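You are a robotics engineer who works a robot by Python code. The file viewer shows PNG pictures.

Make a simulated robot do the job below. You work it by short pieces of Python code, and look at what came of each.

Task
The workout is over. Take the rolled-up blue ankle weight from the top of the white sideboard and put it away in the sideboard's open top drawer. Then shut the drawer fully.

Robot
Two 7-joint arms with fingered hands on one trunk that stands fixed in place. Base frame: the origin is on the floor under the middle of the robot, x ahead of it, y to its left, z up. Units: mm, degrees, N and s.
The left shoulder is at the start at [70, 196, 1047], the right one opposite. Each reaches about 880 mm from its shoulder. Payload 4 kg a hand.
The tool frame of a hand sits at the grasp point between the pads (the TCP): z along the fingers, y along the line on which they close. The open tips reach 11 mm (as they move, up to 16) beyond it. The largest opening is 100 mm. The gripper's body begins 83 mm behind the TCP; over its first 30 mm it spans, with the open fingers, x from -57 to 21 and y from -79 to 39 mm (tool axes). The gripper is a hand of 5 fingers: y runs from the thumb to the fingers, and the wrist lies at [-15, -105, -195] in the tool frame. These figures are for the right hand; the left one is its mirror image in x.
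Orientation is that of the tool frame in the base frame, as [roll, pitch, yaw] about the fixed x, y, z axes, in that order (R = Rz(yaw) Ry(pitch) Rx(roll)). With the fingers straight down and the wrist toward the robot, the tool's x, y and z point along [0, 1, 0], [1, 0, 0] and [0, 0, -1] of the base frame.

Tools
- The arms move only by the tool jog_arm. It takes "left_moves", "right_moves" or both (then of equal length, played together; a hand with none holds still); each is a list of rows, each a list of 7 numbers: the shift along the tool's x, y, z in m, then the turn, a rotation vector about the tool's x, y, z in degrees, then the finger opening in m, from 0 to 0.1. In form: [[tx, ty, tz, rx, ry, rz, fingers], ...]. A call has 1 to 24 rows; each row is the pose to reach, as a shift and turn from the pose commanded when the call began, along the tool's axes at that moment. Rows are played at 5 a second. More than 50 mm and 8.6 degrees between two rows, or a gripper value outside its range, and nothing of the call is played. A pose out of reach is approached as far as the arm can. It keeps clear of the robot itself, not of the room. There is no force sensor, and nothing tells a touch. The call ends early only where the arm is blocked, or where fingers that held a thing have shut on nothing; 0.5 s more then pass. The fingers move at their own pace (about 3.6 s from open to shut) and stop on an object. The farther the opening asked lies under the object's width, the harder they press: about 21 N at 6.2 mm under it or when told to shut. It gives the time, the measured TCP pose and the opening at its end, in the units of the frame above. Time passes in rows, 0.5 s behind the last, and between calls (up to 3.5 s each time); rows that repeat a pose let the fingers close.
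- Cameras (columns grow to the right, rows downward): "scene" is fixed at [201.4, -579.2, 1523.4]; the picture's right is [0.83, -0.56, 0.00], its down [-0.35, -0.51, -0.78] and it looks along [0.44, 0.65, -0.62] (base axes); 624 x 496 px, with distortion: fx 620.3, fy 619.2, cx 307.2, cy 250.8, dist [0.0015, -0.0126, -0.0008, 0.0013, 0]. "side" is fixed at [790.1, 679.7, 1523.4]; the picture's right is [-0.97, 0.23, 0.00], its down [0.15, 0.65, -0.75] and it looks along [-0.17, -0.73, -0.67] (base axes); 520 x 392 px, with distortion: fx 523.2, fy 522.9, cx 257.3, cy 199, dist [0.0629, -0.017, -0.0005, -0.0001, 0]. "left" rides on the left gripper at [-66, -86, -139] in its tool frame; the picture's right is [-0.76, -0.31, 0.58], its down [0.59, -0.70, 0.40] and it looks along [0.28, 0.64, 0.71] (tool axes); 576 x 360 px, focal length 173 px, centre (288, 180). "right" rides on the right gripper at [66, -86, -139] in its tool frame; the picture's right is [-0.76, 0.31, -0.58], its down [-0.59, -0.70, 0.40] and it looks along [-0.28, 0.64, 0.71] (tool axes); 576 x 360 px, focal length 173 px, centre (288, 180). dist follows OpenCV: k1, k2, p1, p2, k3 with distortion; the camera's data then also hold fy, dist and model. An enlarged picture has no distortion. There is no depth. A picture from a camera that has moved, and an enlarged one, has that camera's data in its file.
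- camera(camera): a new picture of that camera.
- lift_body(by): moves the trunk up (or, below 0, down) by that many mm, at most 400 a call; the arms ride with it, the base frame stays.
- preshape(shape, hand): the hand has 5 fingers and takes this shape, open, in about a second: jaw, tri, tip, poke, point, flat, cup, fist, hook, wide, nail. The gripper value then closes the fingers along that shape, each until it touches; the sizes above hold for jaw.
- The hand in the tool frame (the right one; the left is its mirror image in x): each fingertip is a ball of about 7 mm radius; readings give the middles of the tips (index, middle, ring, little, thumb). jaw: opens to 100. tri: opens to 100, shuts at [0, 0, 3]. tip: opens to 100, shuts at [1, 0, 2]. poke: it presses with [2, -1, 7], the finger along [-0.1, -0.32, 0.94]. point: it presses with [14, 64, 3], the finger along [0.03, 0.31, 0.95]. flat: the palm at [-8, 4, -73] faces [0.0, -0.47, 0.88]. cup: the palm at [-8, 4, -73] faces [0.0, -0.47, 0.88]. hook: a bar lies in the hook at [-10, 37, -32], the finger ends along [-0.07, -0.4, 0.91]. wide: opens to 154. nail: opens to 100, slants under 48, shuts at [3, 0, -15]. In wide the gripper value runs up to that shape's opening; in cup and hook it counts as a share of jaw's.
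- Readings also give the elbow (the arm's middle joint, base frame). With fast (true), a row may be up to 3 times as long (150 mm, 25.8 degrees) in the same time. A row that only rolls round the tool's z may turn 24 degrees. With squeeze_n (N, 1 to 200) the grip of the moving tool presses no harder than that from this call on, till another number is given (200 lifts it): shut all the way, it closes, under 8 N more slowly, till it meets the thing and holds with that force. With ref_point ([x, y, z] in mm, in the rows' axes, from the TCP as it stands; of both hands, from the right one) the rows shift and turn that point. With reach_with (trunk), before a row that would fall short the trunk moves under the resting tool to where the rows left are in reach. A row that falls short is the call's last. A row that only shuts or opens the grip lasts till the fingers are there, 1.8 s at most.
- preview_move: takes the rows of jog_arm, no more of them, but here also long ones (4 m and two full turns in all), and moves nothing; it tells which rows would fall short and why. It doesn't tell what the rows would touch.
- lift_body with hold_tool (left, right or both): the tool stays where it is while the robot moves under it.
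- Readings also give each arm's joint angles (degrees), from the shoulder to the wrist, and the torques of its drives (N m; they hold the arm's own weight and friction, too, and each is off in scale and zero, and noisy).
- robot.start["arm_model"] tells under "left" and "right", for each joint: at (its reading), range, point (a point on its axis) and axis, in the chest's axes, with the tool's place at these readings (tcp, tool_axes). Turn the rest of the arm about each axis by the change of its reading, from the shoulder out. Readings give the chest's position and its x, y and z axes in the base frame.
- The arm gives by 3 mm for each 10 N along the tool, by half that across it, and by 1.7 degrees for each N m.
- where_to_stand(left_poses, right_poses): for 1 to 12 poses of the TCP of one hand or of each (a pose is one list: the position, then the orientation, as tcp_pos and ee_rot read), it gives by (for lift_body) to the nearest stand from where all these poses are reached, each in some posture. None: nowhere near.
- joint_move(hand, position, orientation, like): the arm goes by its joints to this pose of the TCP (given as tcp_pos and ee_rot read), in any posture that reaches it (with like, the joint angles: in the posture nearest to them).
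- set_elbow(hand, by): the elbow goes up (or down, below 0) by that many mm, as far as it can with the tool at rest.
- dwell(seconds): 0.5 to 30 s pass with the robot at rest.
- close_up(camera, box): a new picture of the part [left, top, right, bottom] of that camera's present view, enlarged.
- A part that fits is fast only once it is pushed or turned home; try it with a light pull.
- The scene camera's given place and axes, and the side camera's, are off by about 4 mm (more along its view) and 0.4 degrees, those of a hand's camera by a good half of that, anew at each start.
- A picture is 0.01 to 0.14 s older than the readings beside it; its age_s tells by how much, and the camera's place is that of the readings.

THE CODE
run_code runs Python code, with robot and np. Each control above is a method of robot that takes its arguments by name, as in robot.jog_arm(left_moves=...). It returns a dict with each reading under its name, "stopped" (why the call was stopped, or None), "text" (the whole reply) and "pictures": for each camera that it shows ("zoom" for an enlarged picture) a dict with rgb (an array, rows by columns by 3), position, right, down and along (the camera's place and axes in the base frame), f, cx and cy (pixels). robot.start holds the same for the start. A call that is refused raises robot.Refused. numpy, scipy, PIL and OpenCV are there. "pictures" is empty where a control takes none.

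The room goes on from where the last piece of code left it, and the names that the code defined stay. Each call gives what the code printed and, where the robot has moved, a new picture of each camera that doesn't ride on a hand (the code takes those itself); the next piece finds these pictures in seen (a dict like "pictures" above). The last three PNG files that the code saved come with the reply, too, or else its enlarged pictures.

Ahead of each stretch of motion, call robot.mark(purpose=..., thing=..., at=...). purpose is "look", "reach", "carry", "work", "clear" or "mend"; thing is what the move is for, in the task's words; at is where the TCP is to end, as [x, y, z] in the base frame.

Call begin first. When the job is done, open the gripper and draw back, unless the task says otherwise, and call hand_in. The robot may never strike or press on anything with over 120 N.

Request:
begin()

```text
The code runs in /workdir/runs/start0.
t: 0.0
left_tcp_pos: [510.6, 286.4, 1099.8]
left_ee_rot: [180.0, -0.1, 90.1]
left_gripper_width: 100.0
left_shape: jaw
left_fingertips: [[-5.8, 54.7, -0.3], [10.6, 57.0, 3.2], [27.8, 57.7, -0.1], [42.7, 52.4, -20.7], [0.4, -57.6, 3.0]]
left_joint angles: [93.5, 54.0, -33.3, 110.1, 72.5, -115.2, 39.9]
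left_joint torques: [13.67, 0.82, 5.73, -0.33, -0.48, 0.61, 0.06]
left_elbow: [289.5, 464.6, 1051.4]
right_tcp_pos: [586.1, -214.6, 1002.9]
right_ee_rot: [180.0, 0.0, 90.0]
right_gripper_width: 99.8
right_shape: jaw
right_fingertips: [[6.6, 55.4, 0.4], [-11.3, 56.9, 3.7], [-27.6, 56.1, 0.4], [-43.0, 53.2, -21.3], [-0.3, -58.1, 2.5]]
right_joint angles: [75.1, 34.4, -25.7, 107.8, 46.3, -115.1, 34.5]
right_joint torques: [17.19, 2.54, 7.91, 2.51, -0.3, 0.84, 0.03]
right_elbow: [344.3, -378.2, 952.8]
trunk travel left (down, up): [-247.0, 500.0]
chest position: [49.8, 0.4, 1050.3]
chest axes: [[0.9858, 0.0, -0.1679], [0.0, 1.0, 0.0], [0.1679, 0.0, 0.9858]]
at 0 s; pictures: scene, side
```

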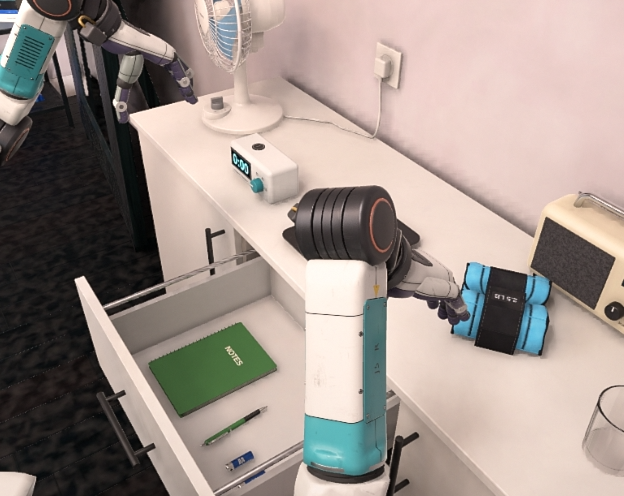

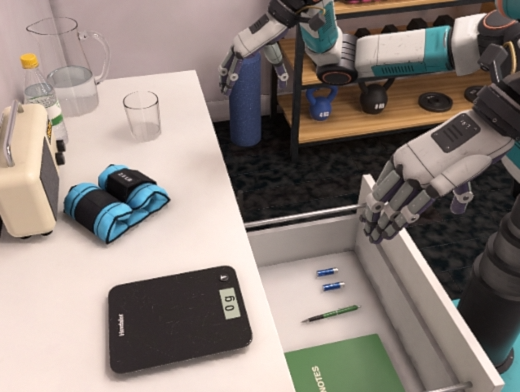

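```python
from PIL import Image
import cv2
print(robot.start.keys())
P=robot.start['pictures']
for k,v in P.items(): print(k,{a:b for a,b in v.items() if a!='rgb'})
print(robot.start['arm_model'])
z1=robot.close_up(camera='scene',box=[430,240,570,370])
z2=robot.close_up(camera='side',box=[50,140,190,260])
for n,z in (('z1',z1),('z2',z2)):
    p=z['pictures']['zoom']; print({a:b for a,b in p.items() if a!='rgb'},p['rgb'].shape)
    Image.fromarray(p['rgb']).save(n+'.png')
r=robot.camera(camera='right'); l=robot.camera(camera='left')
Image.fromarray(np.vstack([r['pictures']['right']['rgb'],l['pictures']['left']['rgb']])).resize((1152,1440),Image.LANCZOS).save('hands.png')
```

```text
dict_keys(['stopped', 'text', 't', 'left_tcp_pos', 'left_ee_rot', 'left_gripper_width', 'left_shape', 'left_fingertips', 'left_joint angles', 'left_joint torques', 'left_elbow', 'right_tcp_pos', 'right_ee_rot', 'right_gripper_width', 'right_shape', 'right_fingertips', 'right_joint angles', 'right_joint torques', 'right_elbow', 'trunk travel left (down, up)', 'chest position', 'chest axes', 'pictures', 'arm_model'])
scene {'position': array([ 201.4, -579.2, 1523.4]), 'right': array([ 0.8273, -0.5617,  0.    ]), 'down': array([-0.3484, -0.5131, -0.7844]), 'along': array([ 0.4406,  0.649 , -0.6202]), 'f': 620.3, 'cx': 307.2, 'cy': 250.8, 'fy': 619.2, 'dist': array([ 0.0015, -0.0126, -0.0008,  0.0013,  0.    ]), 'model': 'radial', 'age_s': 0.038}
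right {'position': array([ 500.5, -148.5, 1140.7]), 'right': array([ 0.3071, -0.7564,  0.5776]), 'down': array([-0.703 , -0.5894, -0.3981]), 'along': array([ 0.6415, -0.2838, -0.7127]), 'f': 173.2, 'cx': 288.0, 'cy': 180.0, 'age_s': 0.037}
left {'position': array([ 424.1,  218.3, 1238.8]), 'right': array([-0.3077, -0.7567, -0.5769]), 'down': array([-0.7031,  0.5894, -0.3979]), 'along': array([ 0.641 ,  0.2831, -0.7134]), 'f': 173.2, 'cx': 288.0, 'cy': 180.0, 'age_s': 0.043}
side {'position': array([ 790.1,  679.7, 1523.4]), 'right': array([-0.9727,  0.2319,  0.    ]), 'down': array([ 0.1543,  0.6471, -0.7466]), 'along': array([-0.1731, -0.7263, -0.6652]), 'f': 523.2, 'cx': 257.3, 'cy': 199.0, 'fy': 522.9, 'dist': array([ 0.0629, -0.017 , -0.0005, -0.0001,  0.    ]), 'model': 'radial', 'age_s': 0.04}
{'left': {'at': [93.47, 54.02, -33.29, 110.07, 72.47, -115.17, 39.9], 'range': [[-66.0, 170.0], [-23.0, 147.0], [-147.0, 147.0], [2.0, 144.0], [-164.0, 164.0], [-115.0, 115.0], [-172.0, 172.0]], 'point': [[19.5, 125.2, 0.2], [19.5, 196.1, 0.3], [79.8, 279.5, 3.9], [232.7, 464.1, 38.8], [270.5, 425.0, 129.6], [306.5, 299.9, 301.2], [346.5, 299.9, 263.5]], 'axis': [[0.0, -1.0, 0.0], [-0.061, 0.0, 0.9981], [-0.5864, -0.8092, -0.0359], [0.7087, -0.4911, -0.5066], [-0.1673, 0.5806, -0.7968], [-0.4402, -0.7672, -0.4666], [-0.7273, -0.0001, 0.6863]], 'slides': [False, False, False, False, False, False, False], 'tcp': [442.9, 284.9, 126.7], 'tool_axes': [[-0.0001, 1.0, 0.0], [0.9858, 0.0001, 0.1678], [0.1678, 0.0, -0.9858]]}, 'right': {'at': [75.13, 34.44, -25.74, 107.76, 46.34, -115.14, 34.53], 'range': [[-66.0, 170.0], [-23.0, 147.0], [-147.0, 147.0], [2.0, 144.0], [-164.0, 164.0], [-115.0, 115.0], [-172.0, 172.0]], 'point': [[19.5, -125.3, 0.2], [19.5, -196.2, 0.2], [101.5, -254.5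, -21.5], [307.3, -379.4, -47.7], [355.3, -340.4, 38.2], [399.0, -229.8, 217.8], [439.0, -229.8, 180.0]], 'axis': [[0.0, -1.0, 0.0], [-0.2562, 0.0, -0.9666], [0.7972, -0.5655, -0.2113], [-0.3811, -0.7429, 0.5503], [0.2027, 0.5136, 0.8337], [0.3894, -0.8235, 0.4126], [0.7273, 0.0, -0.6863]], 'slides': [False, False, False, False, False, False, False], 'tcp': [535.4, -214.8, 43.3], 'tool_axes': [[-0.0004, 1.0, -0.0004], [0.9858, 0.0005, 0.1678], [0.1678, -0.0003, -0.9858]]}}
{'position': array([ 201.4, -579.2, 1523.4]), 'right': array([ 0.8273, -0.5617,  0.    ]), 'down': array([-0.3484, -0.5131, -0.7844]), 'along': array([ 0.4406,  0.649 , -0.6202]), 'f': 2365.0, 'cx': -422.4, 'cy': 41.1, 'age_s': 0.038} (497, 624, 3)
{'position': array([ 790.1,  679.7, 1523.4]), 'right': array([-0.9727,  0.2319,  0.    ]), 'down': array([ 0.1543,  0.6471, -0.7466]), 'along': array([-0.1731, -0.7263, -0.6652]), 'f': 1709.1, 'cx': 705.0, 'cy': 192.4, 'age_s': 0.04} (392, 520, 3)
at 0 s; pictures: z1.png, z2.png, hands.png
```

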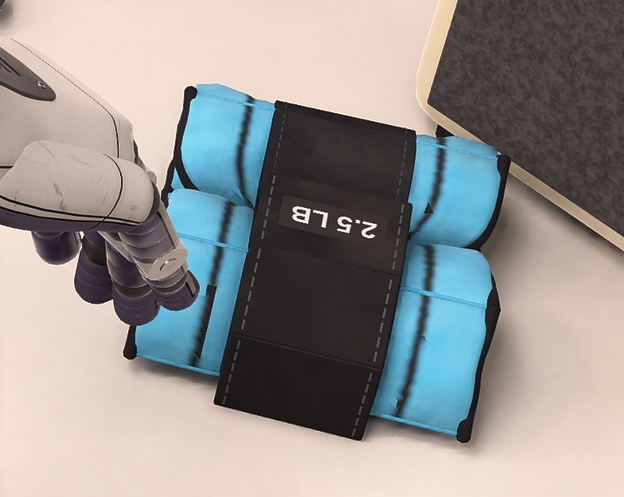

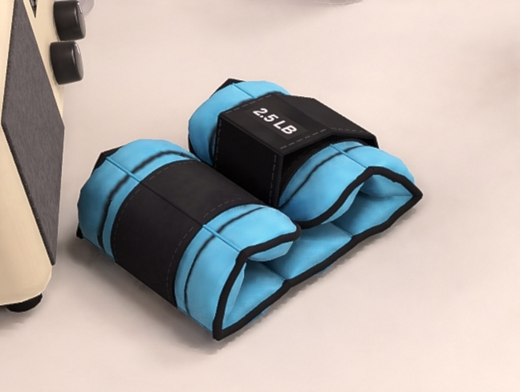

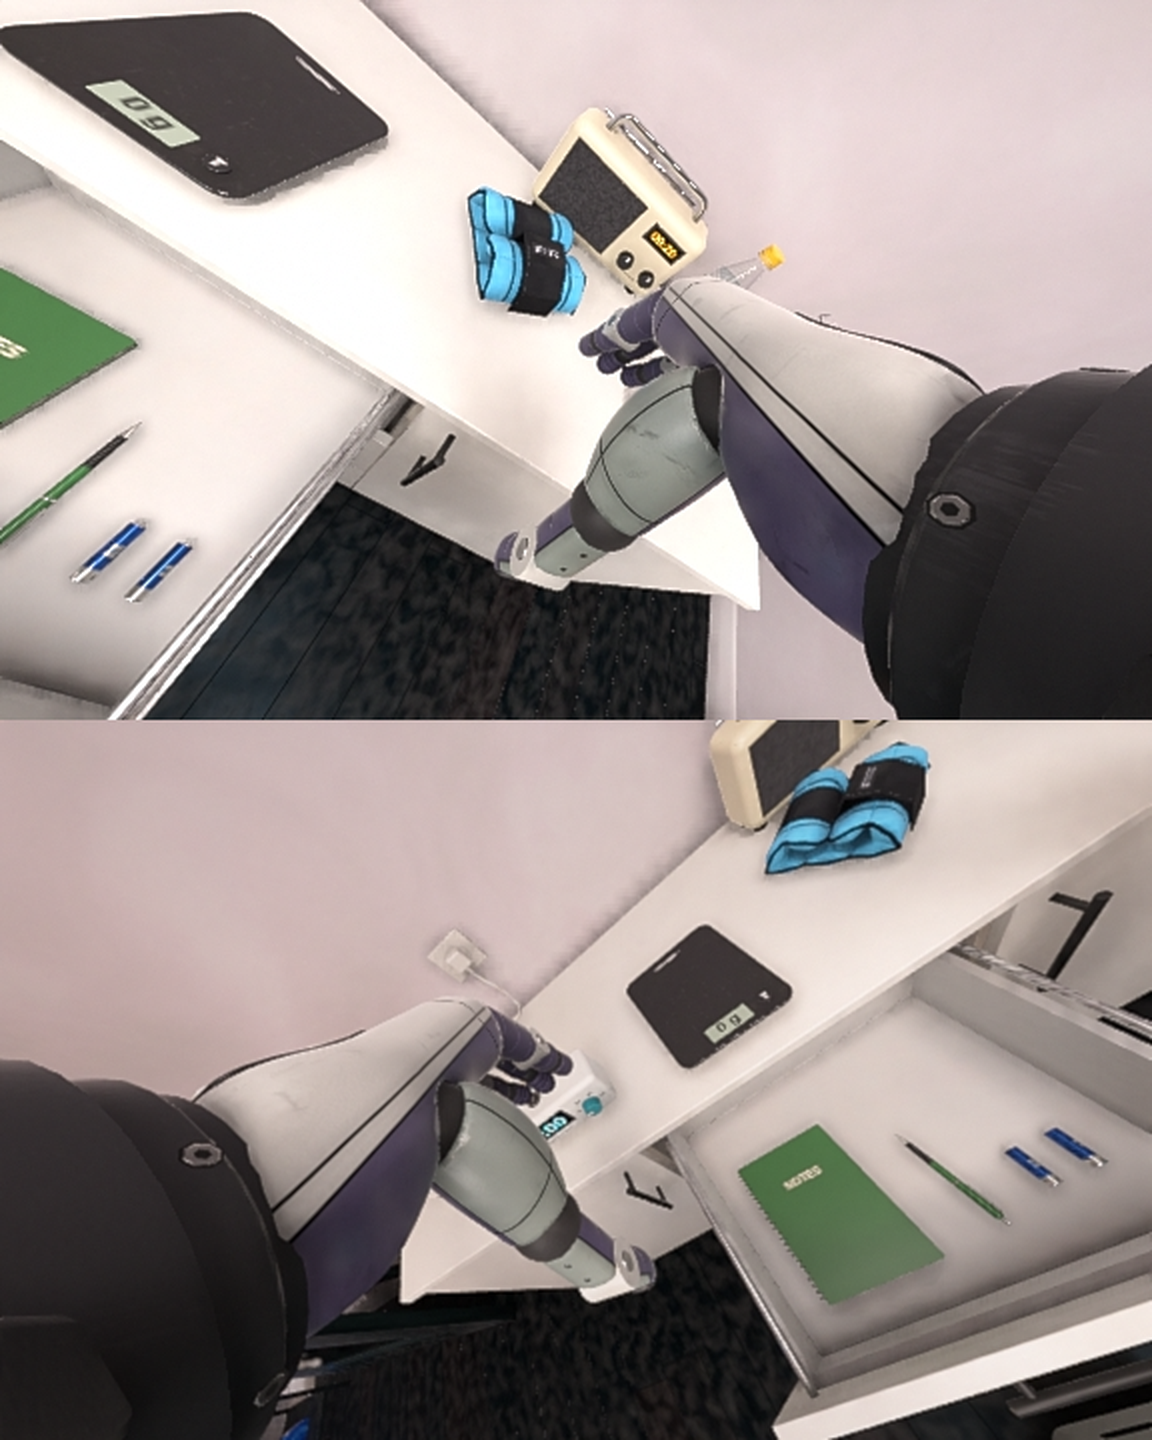

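```python
def ray(p,u,v):
    if 'dist' in p:
        K=np.array([[p['f'],0,p['cx']],[0,p['fy'],p['cy']],[0,0,1]])
        x,y=cv2.undistortPoints(np.array([[[u,v]]],float),K,np.array(p['dist']))[0,0]
    else:
        x=(u-p['cx'])/p['f']; y=(v-p['cy'])/p['f']
    d=x*p['right']+y*p['down']+p['along']
    return np.array(p['position'],float),d/np.linalg.norm(d)
def tri(*obs):
    A=np.zeros((3,3));b=np.zeros(3);rs=[ray(*o) for o in obs]
    for o,d in rs:
        M=np.eye(3)-np.outer(d,d);A+=M;b+=M@o
    X=np.linalg.solve(A,b)
    return X.round(1),[round(float(np.linalg.norm(np.cross(X-o,d))),1) for o,d in rs]
def onp(p,u,v,val,ax=2):
    o,d=ray(p,u,v); return (o+d*(val-o[ax])/d[ax]).round(1)
def proj(p,X):
    X=np.atleast_2d(np.array(X,float))-p['position']
    c=np.stack([X@p['right'],X@p['down'],X@p['along']],1)
    if 'dist' in p:
        K=np.array([[p['f'],0,p['cx']],[0,p['fy'],p['cy']],[0,0,1]])
        return cv2.projectPoints(c,np.zeros(3),np.zeros(3),K,np.array(p['dist']))[0][:,0]
    return c[:,:2]/c[:,2:]*p['f']+[p['cx'],p['cy']]
def zoom(cam,box,name=None):
    p=robot.close_up(camera=cam,box=box)['pictures']['zoom']
    if name: Image.fromarray(p['rgb']).save(name+'.png')
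    return p
Z1=z1['pictures']['zoom'];Z2=z2['pictures']['zoom']
S=P['scene'];D=P['side'];R0=r['pictures']['right'];L0=l['pictures']['left']
Image.fromarray(S['rgb']).resize((1248,992),Image.LANCZOS).save('s.png')
Image.fromarray(D['rgb']).resize((1040,784),Image.LANCZOS).save('d.png')
Z3=zoom('right',[215,80,335,165],'z3')
```

```text
at 0 s; pictures: s.png, d.png, z3.png
```

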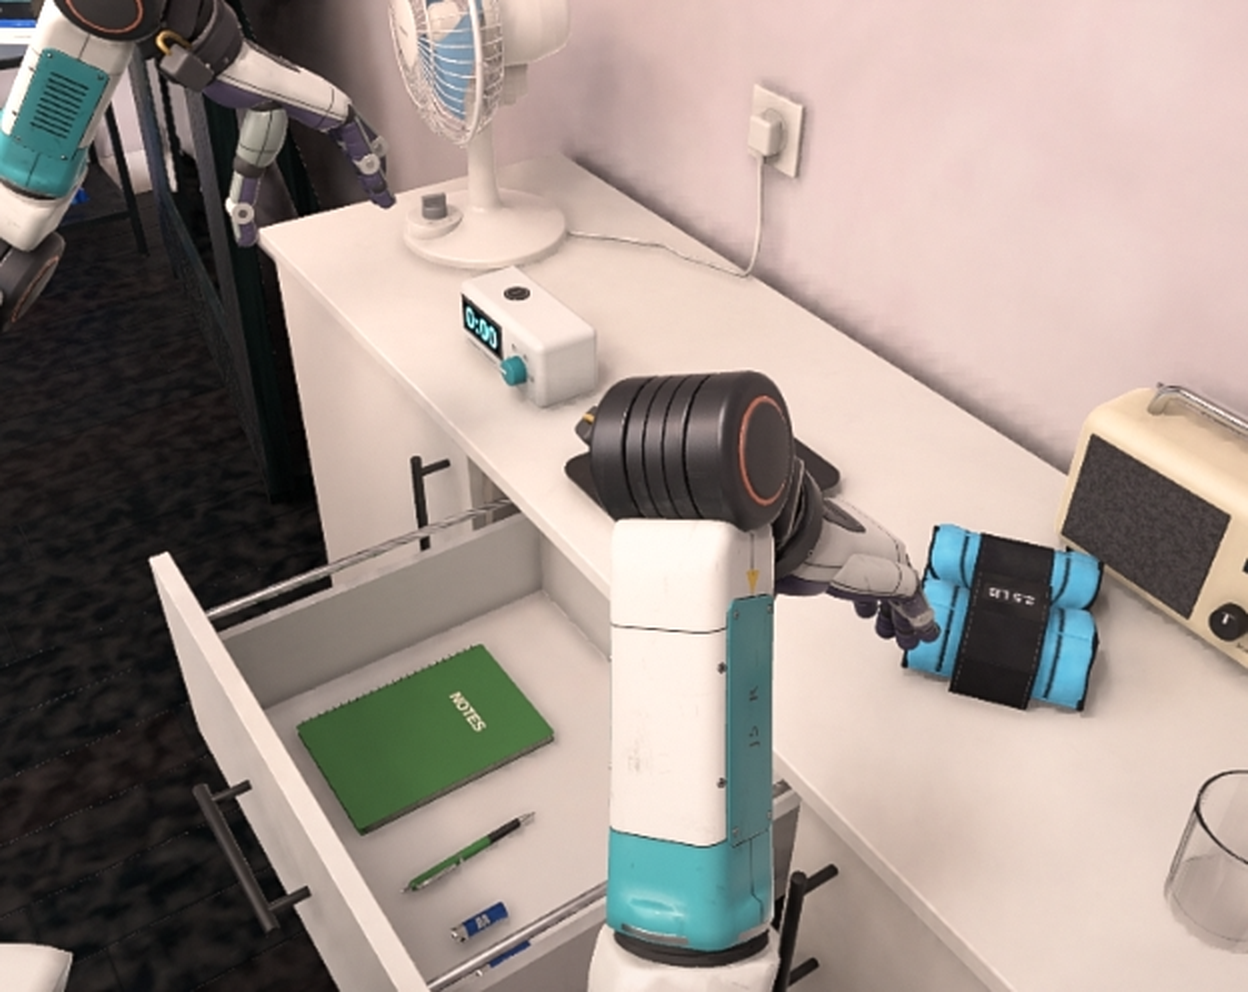

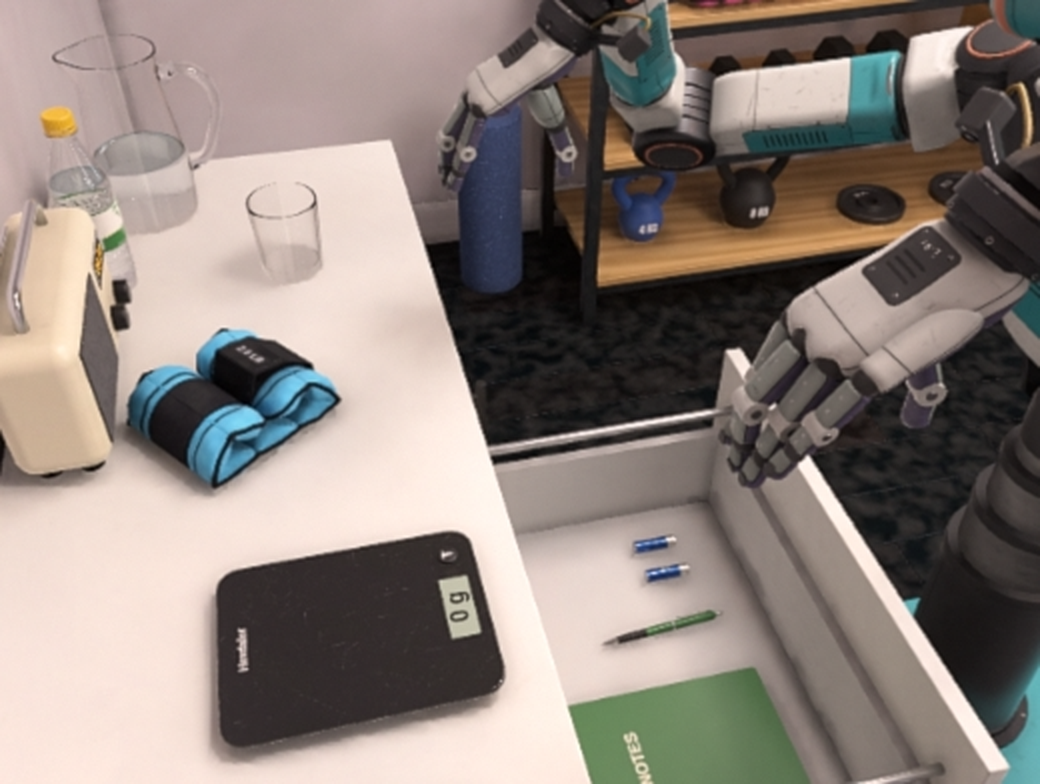

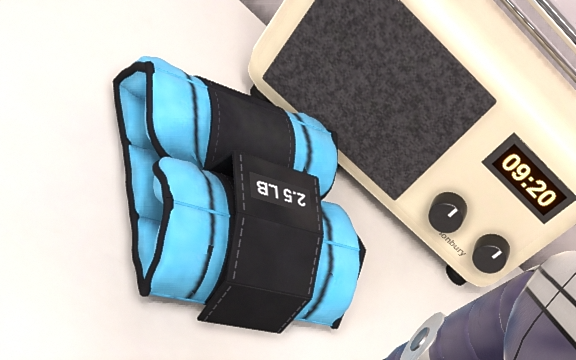

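```python
h=lambda p,u,v:(p,u/2-.25,v/2-.25)
print('label',tri((Z1,335,222),(Z2,275,121),(Z3,281,194)))
print('nl',tri((Z1,128,355),(Z2,420,195),(Z3,144,294)))
print('fl',tri((Z2,218,337),(Z3,115,82)))
print('nr',tri((Z1,465,438),(Z3,335,326)))
print('fl top',tri((Z1,190,90),(Z2,243,255),(Z3,148,66)))
print('fr top',tri((Z1,505,158),(Z2,105,153),(Z3,335,135)))
print('nr top',tri((Z1,497,305),(Z2,231,80),(Z3,363,250)))
print('pentip',tri(h(S,534,814),h(D,603,646),h(R0,141,422),h(L0,895,1134-720)))
print('penend',tri(h(S,403,890),h(D,722,612),h(L0,1011,1224-720)))
print('nb c',tri(h(S,365,828),h(D,755,668),h(L0,944,1256-720)))
print('nb c2',tri(h(S,553,735),h(R0,137,344),h(L0,819,1124-720)))
print('front L outer',tri(h(S,150,558),h(L0,783,1438-720)))
Z4=zoom('scene',[60,240,300,496],'z4')
Z5=zoom('side',[230,160,520,392],'z5')
Z6=zoom('left',[320,90,576,360],'z6')
```

```text
label (array([ 858.3, -163.3,  866. ]), [0.6, 1.0, 1.5])
nl (array([ 779.1, -137.1,  812. ]), [1.0, 0.8, 1.8])
fl (array([905.6, -42.9, 811.3]), [1.3, 1.3])
nr (array([ 858.3, -245.5,  812.6]), [1.7, 1.7])
fl top (array([882.9, -60.9, 854.3]), [0.5, 1.0, 1.4])
fr top (array([ 960.6, -169.9,  855.6]), [0.9, 1.2, 1.9])
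nr top (array([ 884.9, -226.1,  855. ]), [0.4, 1.3, 1.4])
pentip (array([547.2,  59.1, 584. ]), [2.7, 1.6, 1.5, 2.9])
penend (array([408. ,  49.6, 588.8]), [2.3, 1.6, 2.8])
nb c (array([405.6, 126.3, 593. ]), [0.5, 2.0, 1.8])
nb c2 (array([608.9, 123.1, 592.9]), [3.3, 1.7, 1.8])
front L outer (array([335.4, 356.6, 786.5]), [6.4, 6.4])
at 0 s; pictures: z4.png, z5.png, z6.png
```

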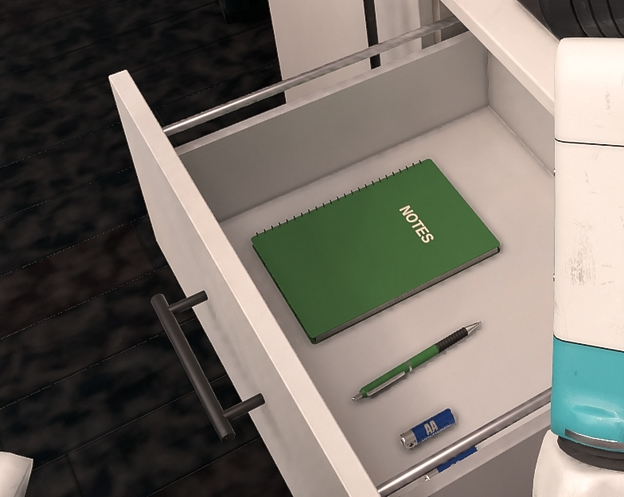

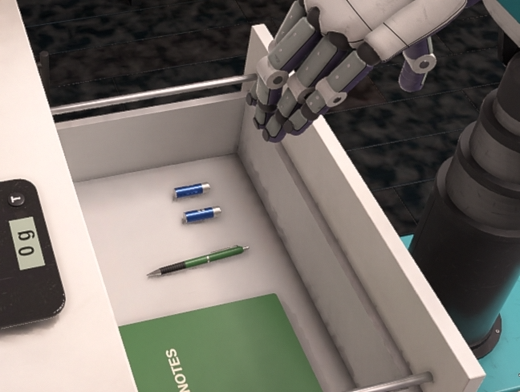

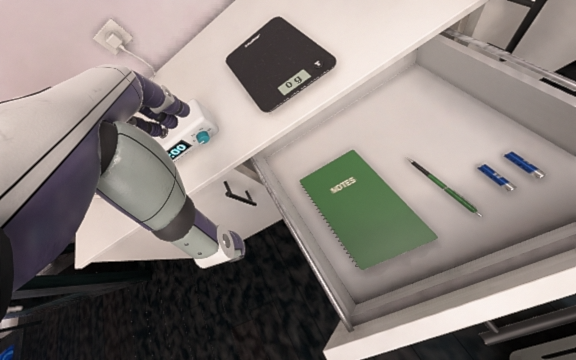

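```python
print('front L outer top',tri((Z4,109,76),(Z6,330,365)), 'inner',tri((Z4,127,70),(Z6,323,351),(Z5,470,392)))
print('front L outer top',tri((Z4,109,76),(Z5,487,387)))
for z in (770,775,780):
  print(z,'FR',onp(Z5,251,26,z),onp(Z5,265,24,z),'FL',onp(Z4,109,76,z),onp(Z4,127,70,z),onp(Z5,487,387,z),onp(Z4,349,495,z),onp(Z4,380,495,z))
print('top edge')
for p,u,v in [h(S,258,232),h(S,600,580),h(S,780,750),h(S,1030,985),h(D,391,141),h(D,590,780),h(R0,0,127),h(R0,400,385),h(R0,758,597),h(L0,1150,805-720),h(L0,410,1295-720)]:
    print(onp(p,u,v,808))
print('floor corners')
print(onp(Z4,489,105,582),onp(Z5,237,154,582),onp(Z6,416,63,582),onp(Z6,355,305,582),onp(*h(R0,52,184),582))
print('batt',onp(Z5,174,193,589),onp(Z5,210,187,589),onp(Z5,182,217,589),onp(Z5,221,211,589))
print('batt R',onp(*h(R0,140,522),589),onp(*h(R0,76,580),589),onp(*h(R0,186,542),589),onp(*h(R0,132,600),589))
print('nb',[onp(Z4,u,v,593) for u,v in [(251,238),(431,159),(500,246),(313,338)]])
print('handle',tri((Z4,157,298),(Z6,481,338)),tri((Z4,205,296),(Z6,489,324)))
print('rail L front',tri((Z4,165,130),(Z6,351,329),(Z5,428,379)))
print('rail R', onp(Z5,248,78,740),onp(Z5,52,110,740),onp(Z4,382,490,740),onp(Z4,550,396,740))
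print('radio', tri(h(S,1092,433),(Z3,322,-30)),tri(h(S,1061,532),(Z3,262,78),(Z2,52,262)),tri(h(S,1189,620),(Z3,400,201),(Z2,64,125)),tri(h(S,1231,515),(Z3,497,101),h(D,88,275)), tri(h(S,1092,433),h(D,80,355)))
print('glass',tri(h(S,1215,900),h(D,291,262)))
print('scale',[onp(*h(D,u,v),825) for u,v in [(215,575),(468,528),(508,688),(220,750)]])
Z7=zoom('scene',[80,370,180,480],'z7')
Z8=zoom('left',[360,0,490,90],'z8')
Z9=zoom('right',[0,60,260,360],'z9')
```

```text
front L outer top (array([332.5, 359.6, 784.7]), [3.1, 3.1]) inner (array([348.2, 368.1, 773.4]), [4.4, 6.1, 3.7])
front L outer top (array([332.5, 372.4, 775.5]), [1.3, 1.3])
770 FR [ 343.3 -166.1  770. ] [ 323.3 -165.7  770. ] FL [332.5 380.5 770. ] [349.6 379.5 770. ] [330.6 369.8 770. ] [ 329.4 -138.8  770. ] [ 346.7 -150.5  770. ]
775 FR [ 346.2 -160.5  775. ] [ 326.4 -160.1  775. ] FL [331.6 374.1 775. ] [348.6 373.2 775. ] [333.6 371.9 775. ] [ 328.5 -141.7  775. ] [ 345.7 -153.4  775. ]
780 FR [ 349.2 -154.9  780. ] [ 329.5 -154.5  780. ] FL [330.7 367.8 780. ] [347.7 366.8 780. ] [336.7 373.9 780. ] [ 327.7 -144.6  780. ] [ 344.8 -156.2  780. ]
top edge
[644.8 890.5 808. ]
[638.1  87.  808. ]
[ 644.  -145.2  808. ]
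[ 650.3 -377.6  808. ]
[ 647.5 -673.4  808. ]
[647.6 316.  808. ]
[643.5 176.3 808. ]
[ 640.4 -129.2  808. ]
[ 657.8 -676.7  808. ]
[ 644.2 -240.   808. ]
[647.2 856.9 808. ]
floor corners
[714.6 320.6 582. ] [ 360.8 -109.3  582. ] [ 712.6 -115.2  582. ] [360.4 319.2 582. ] [716.3 320.4 582. ]
batt [473.8 -55.7 589. ] [422.4 -54.4 589. ] [476.5 -13.9 589. ] [422.5 -11.4 589. ]
batt R [475.7 -14.6 589. ] [424.6 -14.9 589. ] [474.9 -57.3 589. ] [424.4 -59.4 589. ]
nb [array([402.9, 275.2, 593. ]), array([610.4, 271.1, 593. ]), array([607.1, 123.7, 593. ]), array([402.4, 126.8, 593. ])]
handle (array([292.5, 185.4, 668.5]), [3.2, 3.2]) (array([316.2, 162.5, 676.6]), [9.4, 9.4])
rail L front (array([354.8, 326.2, 725.2]), [4.8, 5.7, 4.4])
rail R [369.8 -99.8 740. ] [ 631.5 -101.1  740. ] [ 355.4 -130.9  740. ] [ 496.1 -133.9  740. ]
radio (array([1017.1,  -96.4,  912.4]), [5.8, 5.8]) (array([ 994.3, -107.2,  829.7]), [1.0, 1.1, 0.4]) (array([ 993.2, -238.9,  829.6]), [2.3, 4.0, 2.0]) (array([ 996.5, -236.9,  934.4]), [0.8, 2.9, 2.2]) (array([ 995.2, -107.6,  934.7]), [0.2, 0.2])
glass (array([ 805.7, -404.8,  804.3]), [3.2, 3.2])
scale [array([904.9,  75.5, 825. ]), array([688.4,  74.3, 825. ]), array([690.7, 239.1, 825. ]), array([904.4, 239.5, 825. ])]
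at 0 s; pictures: z7.png, z8.png, z9.png
```

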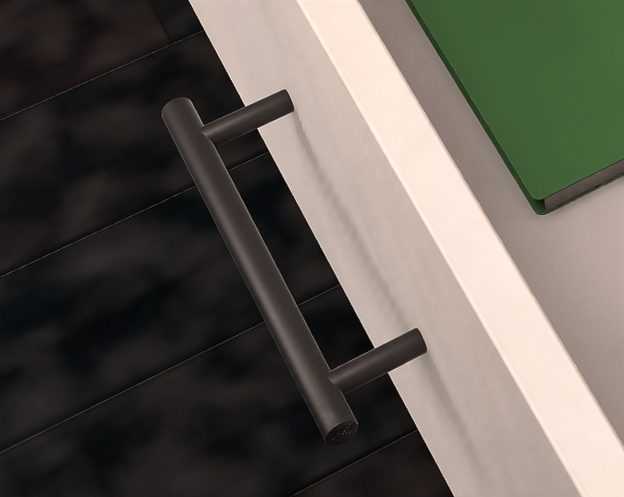

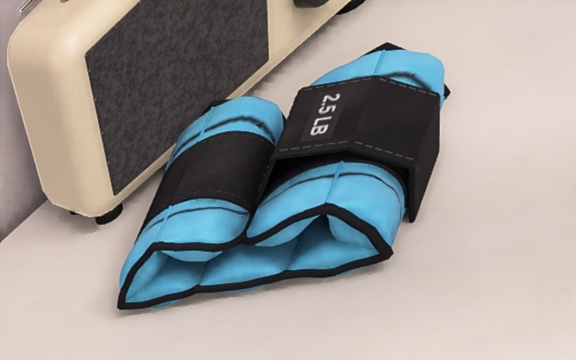

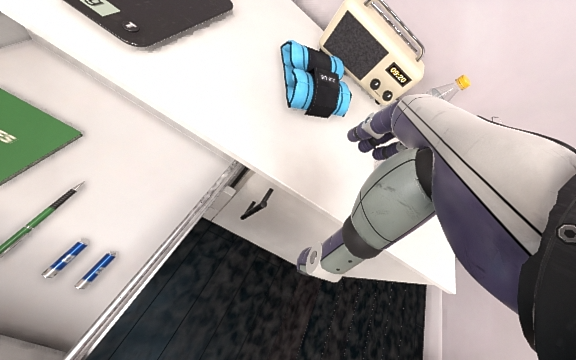

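```python
Za=zoom('side',[95,165,180,245]); Image.fromarray(Za['rgb']).resize((1040,784),Image.LANCZOS).save('za.png')
Zb=zoom('left',[375,10,471,80]); Image.fromarray(Zb['rgb']).resize((1152,720),Image.LANCZOS).save('zb.png')
Zc=zoom('right',[220,90,310,162]); Image.fromarray(Zc['rgb']).resize((1152,720),Image.LANCZOS).save('zc.png')
```

```text
at 0 s; pictures: za.png, zb.png, zc.png
```

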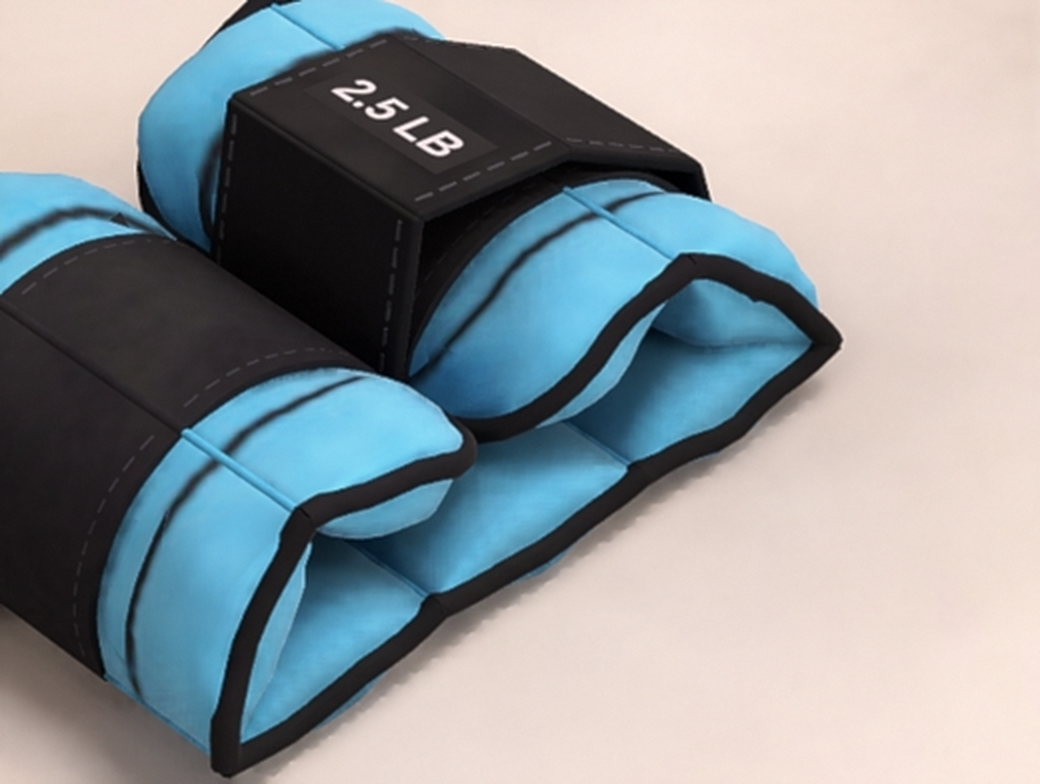

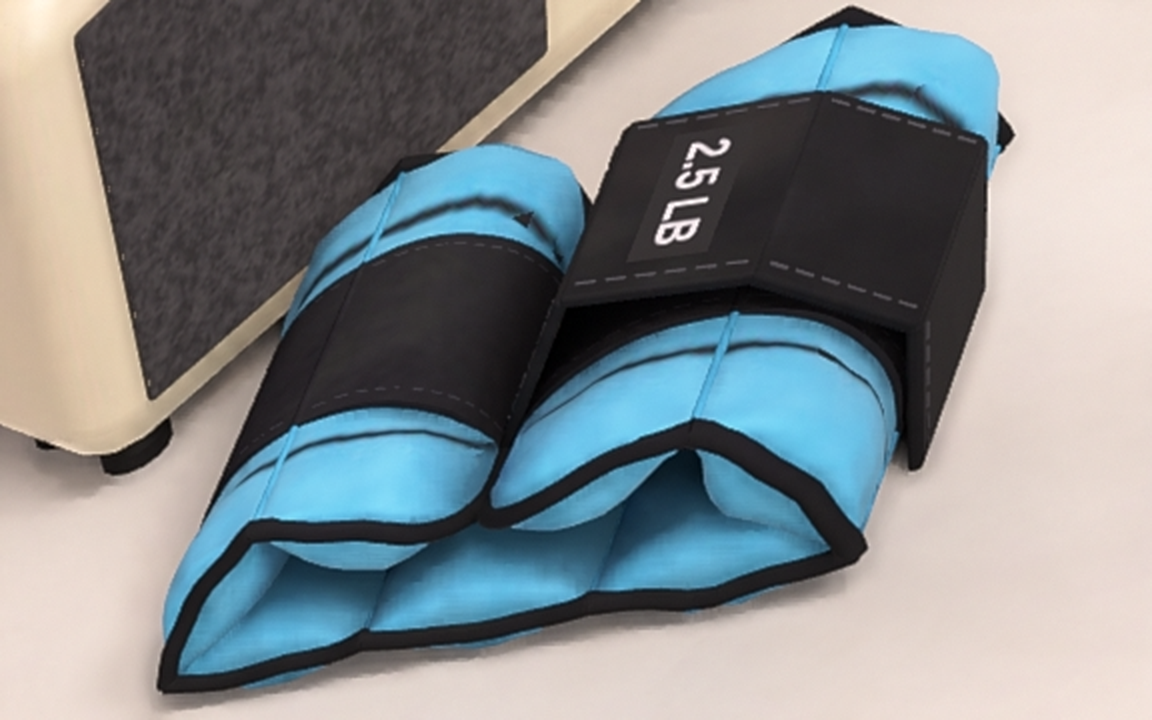

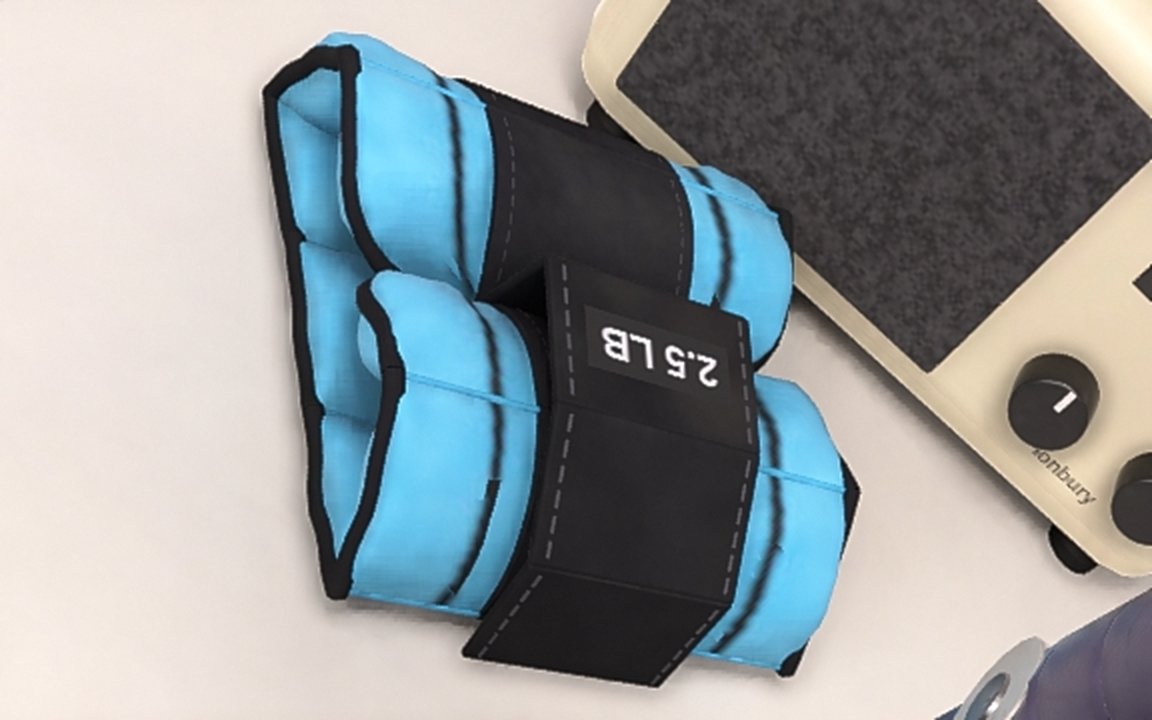

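```python
pts={
'farbot':[(Za,226,765),(Zb,168,684),(Zc,270,92)],
'h45':[(Za,435,603),(Zb,365,640),(Zc,296,240)],
'h34':[(Za,640,472),(Zb,590,604),(Zc,316,412)],
'nearbot':[(Za,832,345),(Zb,857,548),(Zc,338,590)],
'neartop':[(Za,688,265),(Zb,695,432),(Zc,395,372)],
'fartop':[(Za,305,517),(Zb,252,528),(Zc,350,56)],
'farend':[(Za,470,455),(Zb,480,515)],
}
Q={}
for k,o in pts.items():
    Q[k]=tri(*[h(*a) for a in o]); print(k,Q[k])
u=Q['farbot'][0]-Q['nearbot'][0];u[2]=0;u/=np.linalg.norm(u);w=np.array([u[1],-u[0],0]);O=Q['nearbot'][0].copy();O[2]=0
print(u,np.degrees(np.arctan2(u[1],u[0])))
loc=lambda X:np.array([(X-O)@u,(X-O)@w,X[2]]).round(1)
more={
's1L':[(Za,415,218),(Zb,556,303),(Zc,548,255)],
's2L':[(Za,567,152),(Zb,752,280),(Zc,553,402)],
's3L':[(Za,700,165),(Zb,918,325),(Zc,530,566)],
's4L':[(Zb,915,468),(Zc,464,655)],
's1R':[(Za,232,95),(Zb,630,124),(Zc,750,315)],
's2R':[(Za,400,33),(Zb,825,92),(Zc,759,450)],
's3R':[(Za,517,50),(Zb,986,140),(Zc,733,606)],
'neartopR':[(Zb,852,10),(Zc,857,490)],
'nearbotR':[(Zb,1010,135),(Zc,790,670)],
'fartopR':[(Zb,403,160),(Zc,788,215)],
}
for k,o in more.items(): Q[k]=tri(*[h(*a) for a in o])
for k in Q: print(k,loc(Q[k][0]),Q[k][1])
print('radio foot',tri(h(Zb,135,470),(Z2,22,310)))
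# rectify the end plane from left camera
def rect(p,wv):
    us=np.linspace(-20,180,1000);zs=np.linspace(880,795,425)
    U,Zz=np.meshgrid(us,zs)
    X=O+U[...,None]*u+wv*w+Zz[...,None]*np.array([0,0,1.])
    uv=proj(p,X.reshape(-1,3)).reshape(U.shape+(2,)).astype(np.float32)
    im=cv2.remap(p['rgb'],uv[...,0],uv[...,1],cv2.INTER_CUBIC)
    for a in range(-20,181,10): cv2.line(im,((a+20)*5,0),((a+20)*5,425),(255,0,0) if a%50==0 else (160,160,160),1)
    for a in range(800,881,10): cv2.line(im,(0,(880-a)*5),(1000,(880-a)*5),(255,0,0) if a%50==0 else (160,160,160),1)
    return im
Image.fromarray(np.vstack([rect(Zb,0),rect(Za,0)])).save('prof.png')
```

```text
farbot (array([905.6, -43.3, 811.7]), [1.2, 0.7, 1.7])
h45 (array([864.1, -75. , 814.2]), [0.7, 0.8, 1.5])
h34 (array([ 822.5, -106. ,  812.1]), [1.3, 0.7, 1.6])
nearbot (array([ 780.6, -136.8,  812.6]), [2.2, 0.8, 1.4])
neartop (array([ 806.1, -118.1,  854.5]), [1.2, 0.4, 1.6])
fartop (array([882.9, -61.6, 855.1]), [1.5, 0.1, 1.5])
farend (array([ 853.4, -100.5,  830.6]), [2.1, 2.1])
[0.80076808 0.59897452 0.        ] 36.79648861552781
farbot [156.1   0.  811.7] [1.2, 0.7, 1.7]
h45 [1.039e+02 5.000e-01 8.142e+02] [0.7, 0.8, 1.5]
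h34 [5.200e+01 4.000e-01 8.121e+02] [1.3, 0.7, 1.6]
nearbot [  0.    0.  812.6] [2.2, 0.8, 1.4]
neartop [3.160e+01 3.000e-01 8.545e+02] [1.2, 0.4, 1.6]
fartop [127.    1.1 855.1] [1.5, 0.1, 1.5]
farend [ 80.   14.5 830.6] [2.1, 2.1]
s1L [ 66.9  37.9 869. ] [1.2, 0.8, 1.5]
s2L [ 29.1  37.4 861.6] [0.6, 0.6, 0.8]
s3L [ -2.   37.4 839.1] [1.4, 0.9, 1.1]
s4L [ -3.4  40.  799.6] [0.0, 0.0]
s1R [ 66.   96.1 870.1] [1.6, 0.9, 2.4]
s2R [ 27.2  92.9 864.3] [2.2, 1.2, 2.7]
s3R [ -2.7  96.  839.1] [1.4, 1.1, 1.6]
neartopR [ 32.1 137.1 854.1] [0.8, 0.8]
nearbotR [ -1.  135.9 812. ] [0.7, 0.7]
fartopR [128.5 137.6 854.7] [0.8, 0.8]
radio foot (array([1021.1, -111.2,  792.1]), [0.3, 0.3])
at 0 s; pictures: prof.png
```

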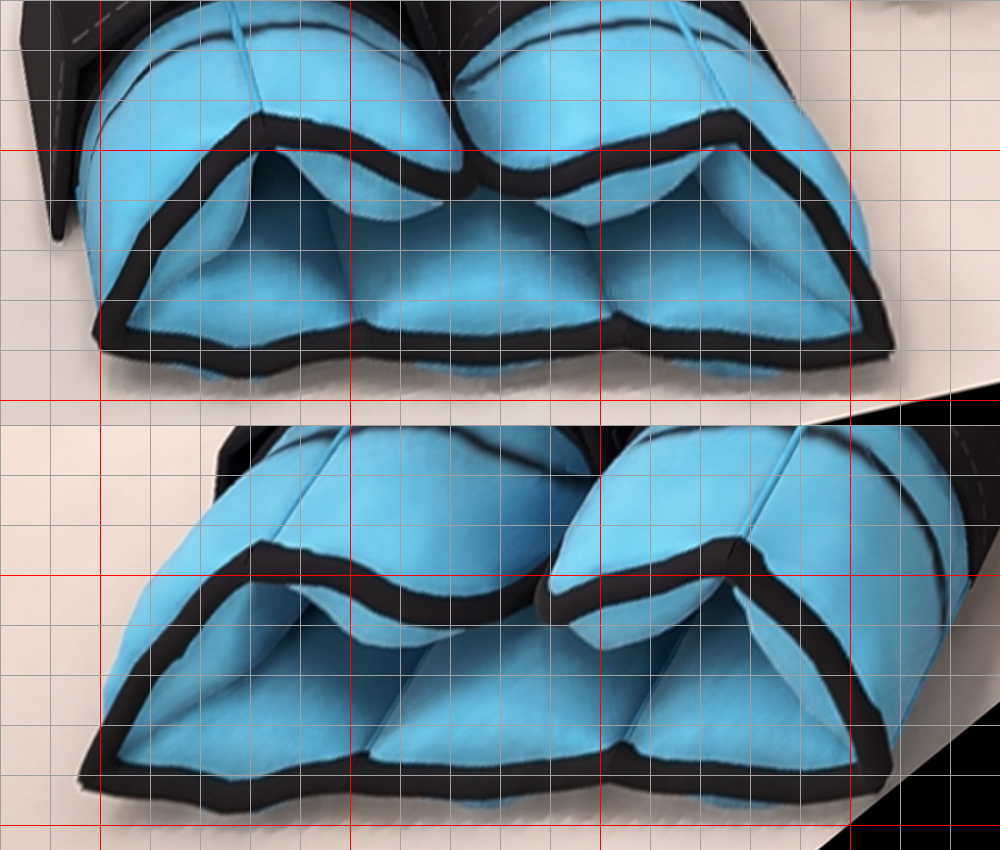

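```python
from scipy.spatial.transform import Rotation as Rot, Slerp
import time,shutil
print(shutil.which('gcc'))
print('corner R',tri(h(D,391,141),h(R0,758,597)),'corner L',tri(h(S,258,232),h(L0,410,1293-720)))
up=np.array([0,0,1.])
def W(a,b,z): return O+a*u+b*w+z*up
def ori(head,tilt):
    f=np.array([np.cos(np.radians(head)),np.sin(np.radians(head)),0]);t=np.radians(tilt)
    y=f*np.cos(t)+up*np.sin(t); z=f*np.sin(t)-up*np.cos(t)
    return np.stack([np.cross(y,z),y,z],1)
eul=lambda R:Rot.from_matrix(R).as_euler('xyz',degrees=True).round(2).tolist()
for nm,p,R in [('D',W(35,64,830),ori(36.8,27)),('D37',W(22,64,830),ori(36.8,37)),('place',np.array([570,-30,630.]),ori(0,0)),('place2',np.array([600,-20,630.]),ori(60,0))]:
    print(nm,p.round(),robot.where_to_stand(right_poses=[list(map(float,p))+eul(R)])['text'])
Zh=zoom('side',[205,0,335,105],'zh')
Zi=zoom('scene',[70,0,215,130],'zi')
Zj=zoom('right',[230,120,440,310],'zj')
```

```text
None
corner R (array([ 650.3, -651.9,  821.5]), [1.9, 1.9]) corner L (array([610.7, 759.9, 872.6]), [5.4, 5.4])
D [ 847. -167.  830.] by: -200.0
D37 [ 837. -175.  830.] by: -200.0
place [570. -30. 630.] by: 0.0
place2 [600. -20. 630.] by: -100.0
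at 0 s; pictures: scene, side, zh.png, zi.png, zj.png
```

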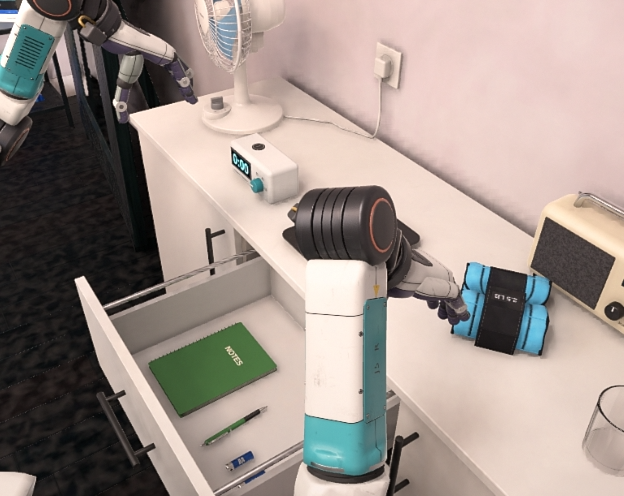

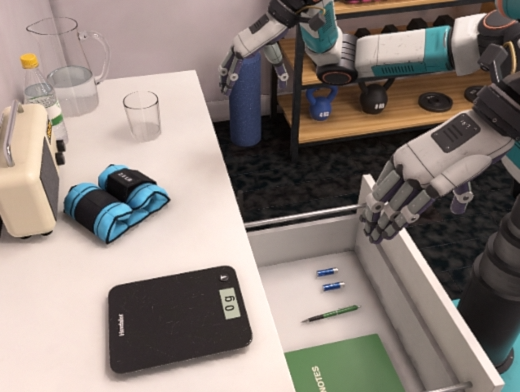

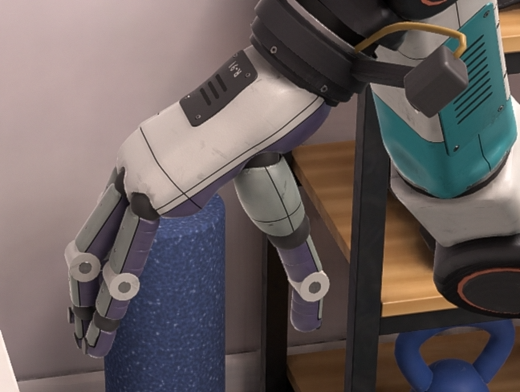

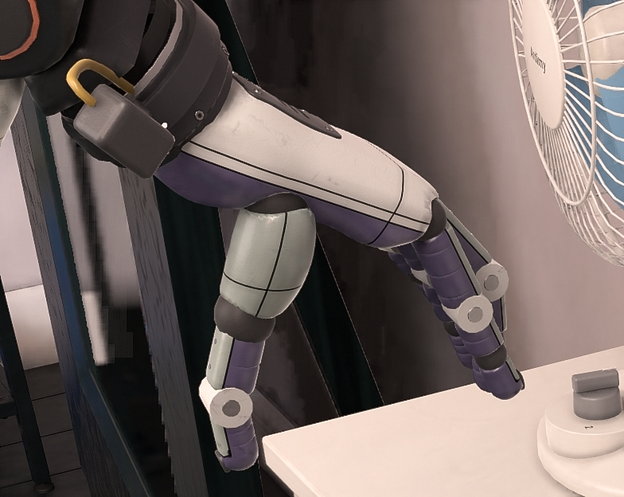

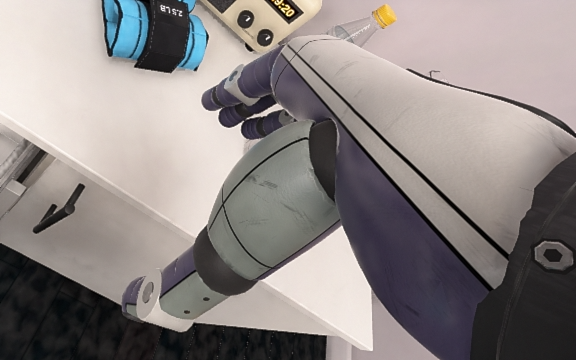

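```python
st=robot.start
T0=np.array(st['right_tcp_pos']); 
def tl(X): d=X-T0; return np.array([d[1],d[0],-d[2]]).round(1)
for nm,(a,b),xx in [('idx mcp',(142,203),10),('idx pip',(124,287),8),('idx dip',(105,320),7),('idx tip',(96,343),6.6),('th cmc',(260,160),5),('th mcp',(290,232),3),('th ip',(313,286),8),('th tip',(306,318),0)]:
    print(nm,tl(onp(Zh,a,b,T0[1]+xx,1)))
# front top edge from the four cameras
E1=zoom('scene',[400,380,500,480],'e1'); E2=zoom('side',[200,150,290,240],'e2'); E3=zoom('right',[130,140,230,210],'e3')
print(st['text'])
```

```text
idx mcp [ 10.   28.6 -74.3]
idx pip [  8.   38.6 -28.8]
idx dip [  7.   48.8 -10.9]
idx tip [ 6.6 53.9  2. ]
th cmc [  5.  -32.2 -87.7]
th mcp [  3.  -49.1 -46.1]
th ip [  8.  -60.9 -16.8]
th tip [  0.  -60.1   6.1]
t: 0.0
left_tcp_pos: [510.6, 286.4, 1099.8]
left_ee_rot: [180.0, -0.1, 90.1]
left_gripper_width: 100.0
left_shape: jaw
left_fingertips: [[-5.8, 54.7, -0.3], [10.6, 57.0, 3.2], [27.8, 57.7, -0.1], [42.7, 52.4, -20.7], [0.4, -57.6, 3.0]]
left_joint angles: [93.5, 54.0, -33.3, 110.1, 72.5, -115.2, 39.9]
left_joint torques: [13.67, 0.82, 5.73, -0.33, -0.48, 0.61, 0.06]
left_elbow: [289.5, 464.6, 1051.4]
right_tcp_pos: [586.1, -214.6, 1002.9]
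right_ee_rot: [180.0, 0.0, 90.0]
right_gripper_width: 99.8
right_shape: jaw
right_fingertips: [[6.6, 55.4, 0.4], [-11.3, 56.9, 3.7], [-27.6, 56.1, 0.4], [-43.0, 53.2, -21.3], [-0.3, -58.1, 2.5]]
right_joint angles: [75.1, 34.4, -25.7, 107.8, 46.3, -115.1, 34.5]
right_joint torques: [17.19, 2.54, 7.91, 2.51, -0.3, 0.84, 0.03]
right_elbow: [344.3, -378.2, 952.8]
trunk travel left (down, up): [-247.0, 500.0]
chest position: [49.8, 0.4, 1050.3]
chest axes: [[0.9858, 0.0, -0.1679], [0.0, 1.0, 0.0], [0.1679, 0.0, 0.9858]]
at 0 s; pictures: e1.png, e2.png, e3.png
```

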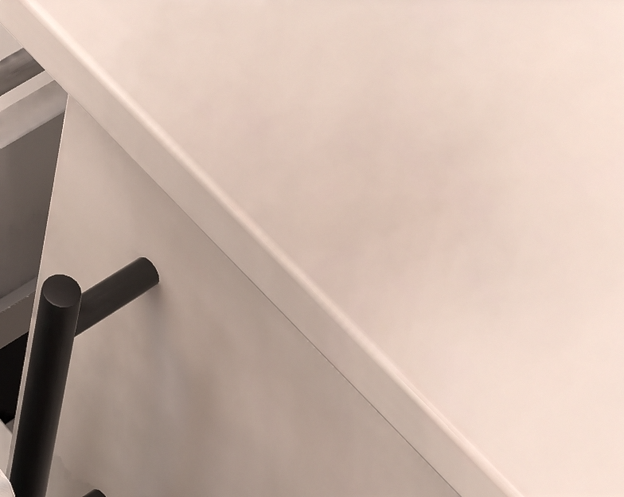

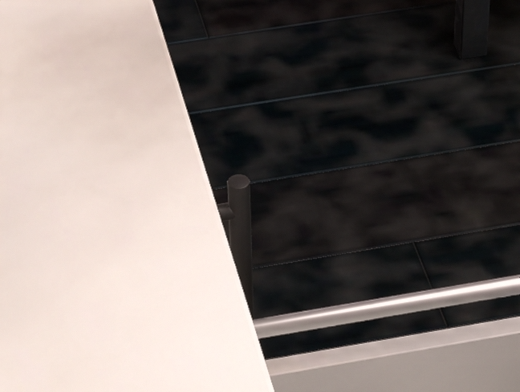

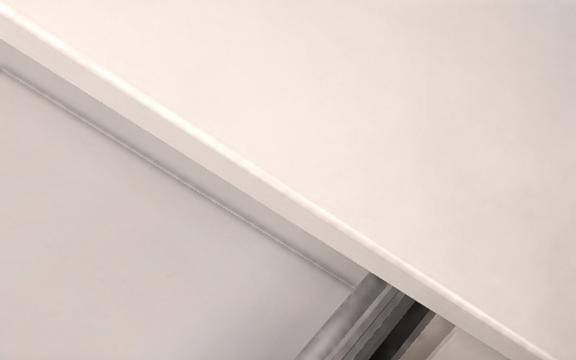

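```python
for z in (798,801,804):
    print(z,'scene',onp(E1,14,0,z),onp(E1,520,496,z),'side',onp(E2,153,0,z),onp(E2,274,391,z),'right',onp(E3,0,6,z),onp(E3,552,359,z))
print('door handle top',tri((E1,61,291),(E2,239,182)))
print('edge underside',onp(E1,68,93,645,0),onp(E1,462,496,645,0),onp(E3,0,39,645,0),onp(E3,370,272,645,0))
for y in (-205,-210): print(y,onp(E1,150,271,y,1))
for x in (650,655,660,665): print(x,'door edge',onp(E1,68,95,x,0),onp(E1,40,278,x,0),onp(E3,455,326,x,0),onp(E3,428,358,x,0))
print('handle posts',onp(Z7,288,101,331,0),onp(Z7,421,341,331,0))
print('bar',onp(Z7,177,108,668,2),onp(Z7,341,432,668,2))
print('front bottom',onp(Z7,189,0,331,0),onp(Z7,450,496,331,0))
```

```text
798 scene [ 643.7 -146.9  798. ] [ 645.9 -346.7  798. ] side [ 645.  -299.1  798. ] [645.4  -1.8 798. ] right [649.4  16.8 798. ] [ 648.9 -197.2  798. ]
801 scene [ 641.8 -148.7  801. ] [ 644.  -347.7  801. ] side [ 645.6 -295.1  801. ] [646.   1. 801.] right [648.1  15.3 801. ] [ 647.6 -196.7  801. ]
804 scene [ 640.  -150.5  804. ] [ 642.2 -348.6  804. ] side [ 646.2 -291.   804. ] [646.6   3.8 804. ] right [646.7  13.9 804. ] [ 646.3 -196.3  804. ]
door handle top (array([ 618.5, -206. ,  742. ]), [0.5, 0.5])
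edge underside [ 645.  -172.6  780. ] [ 645.  -331.8  778.6] [645.   14.1 785.6] [ 645.  -123.3  784.8]
-205 [ 657.4 -205.   719.4]
-210 [ 651.3 -210.   730.1]
650 door edge [ 650.  -168.1  770.8] [ 650.  -167.6  677.6] [ 650.  -160.7  771.8] [ 650.  -161.1  725.5]
655 door edge [ 655.  -163.5  762.4] [ 655.  -163.   668.2] [ 655.  -161.1  759.4] [ 655.  -161.5  711.6]
660 door edge [ 660.  -158.9  754. ] [ 660.  -158.4  658.7] [ 660.  -161.5  747.1] [ 660.  -161.9  697.7]
665 door edge [ 665.  -154.4  745.6] [ 665.  -153.9  649.3] [ 665.  -161.9  734.8] [ 665.  -162.4  683.8]
handle posts [331.  194.  636.2] [331.   63.  633.5]
bar [289.9 187.  668. ] [288.7  19.8 668. ]
front bottom [331.  373.7 524.3] [331.   84.3 501.5]
at 0 s; pictures: none, as the robot has not moved
```

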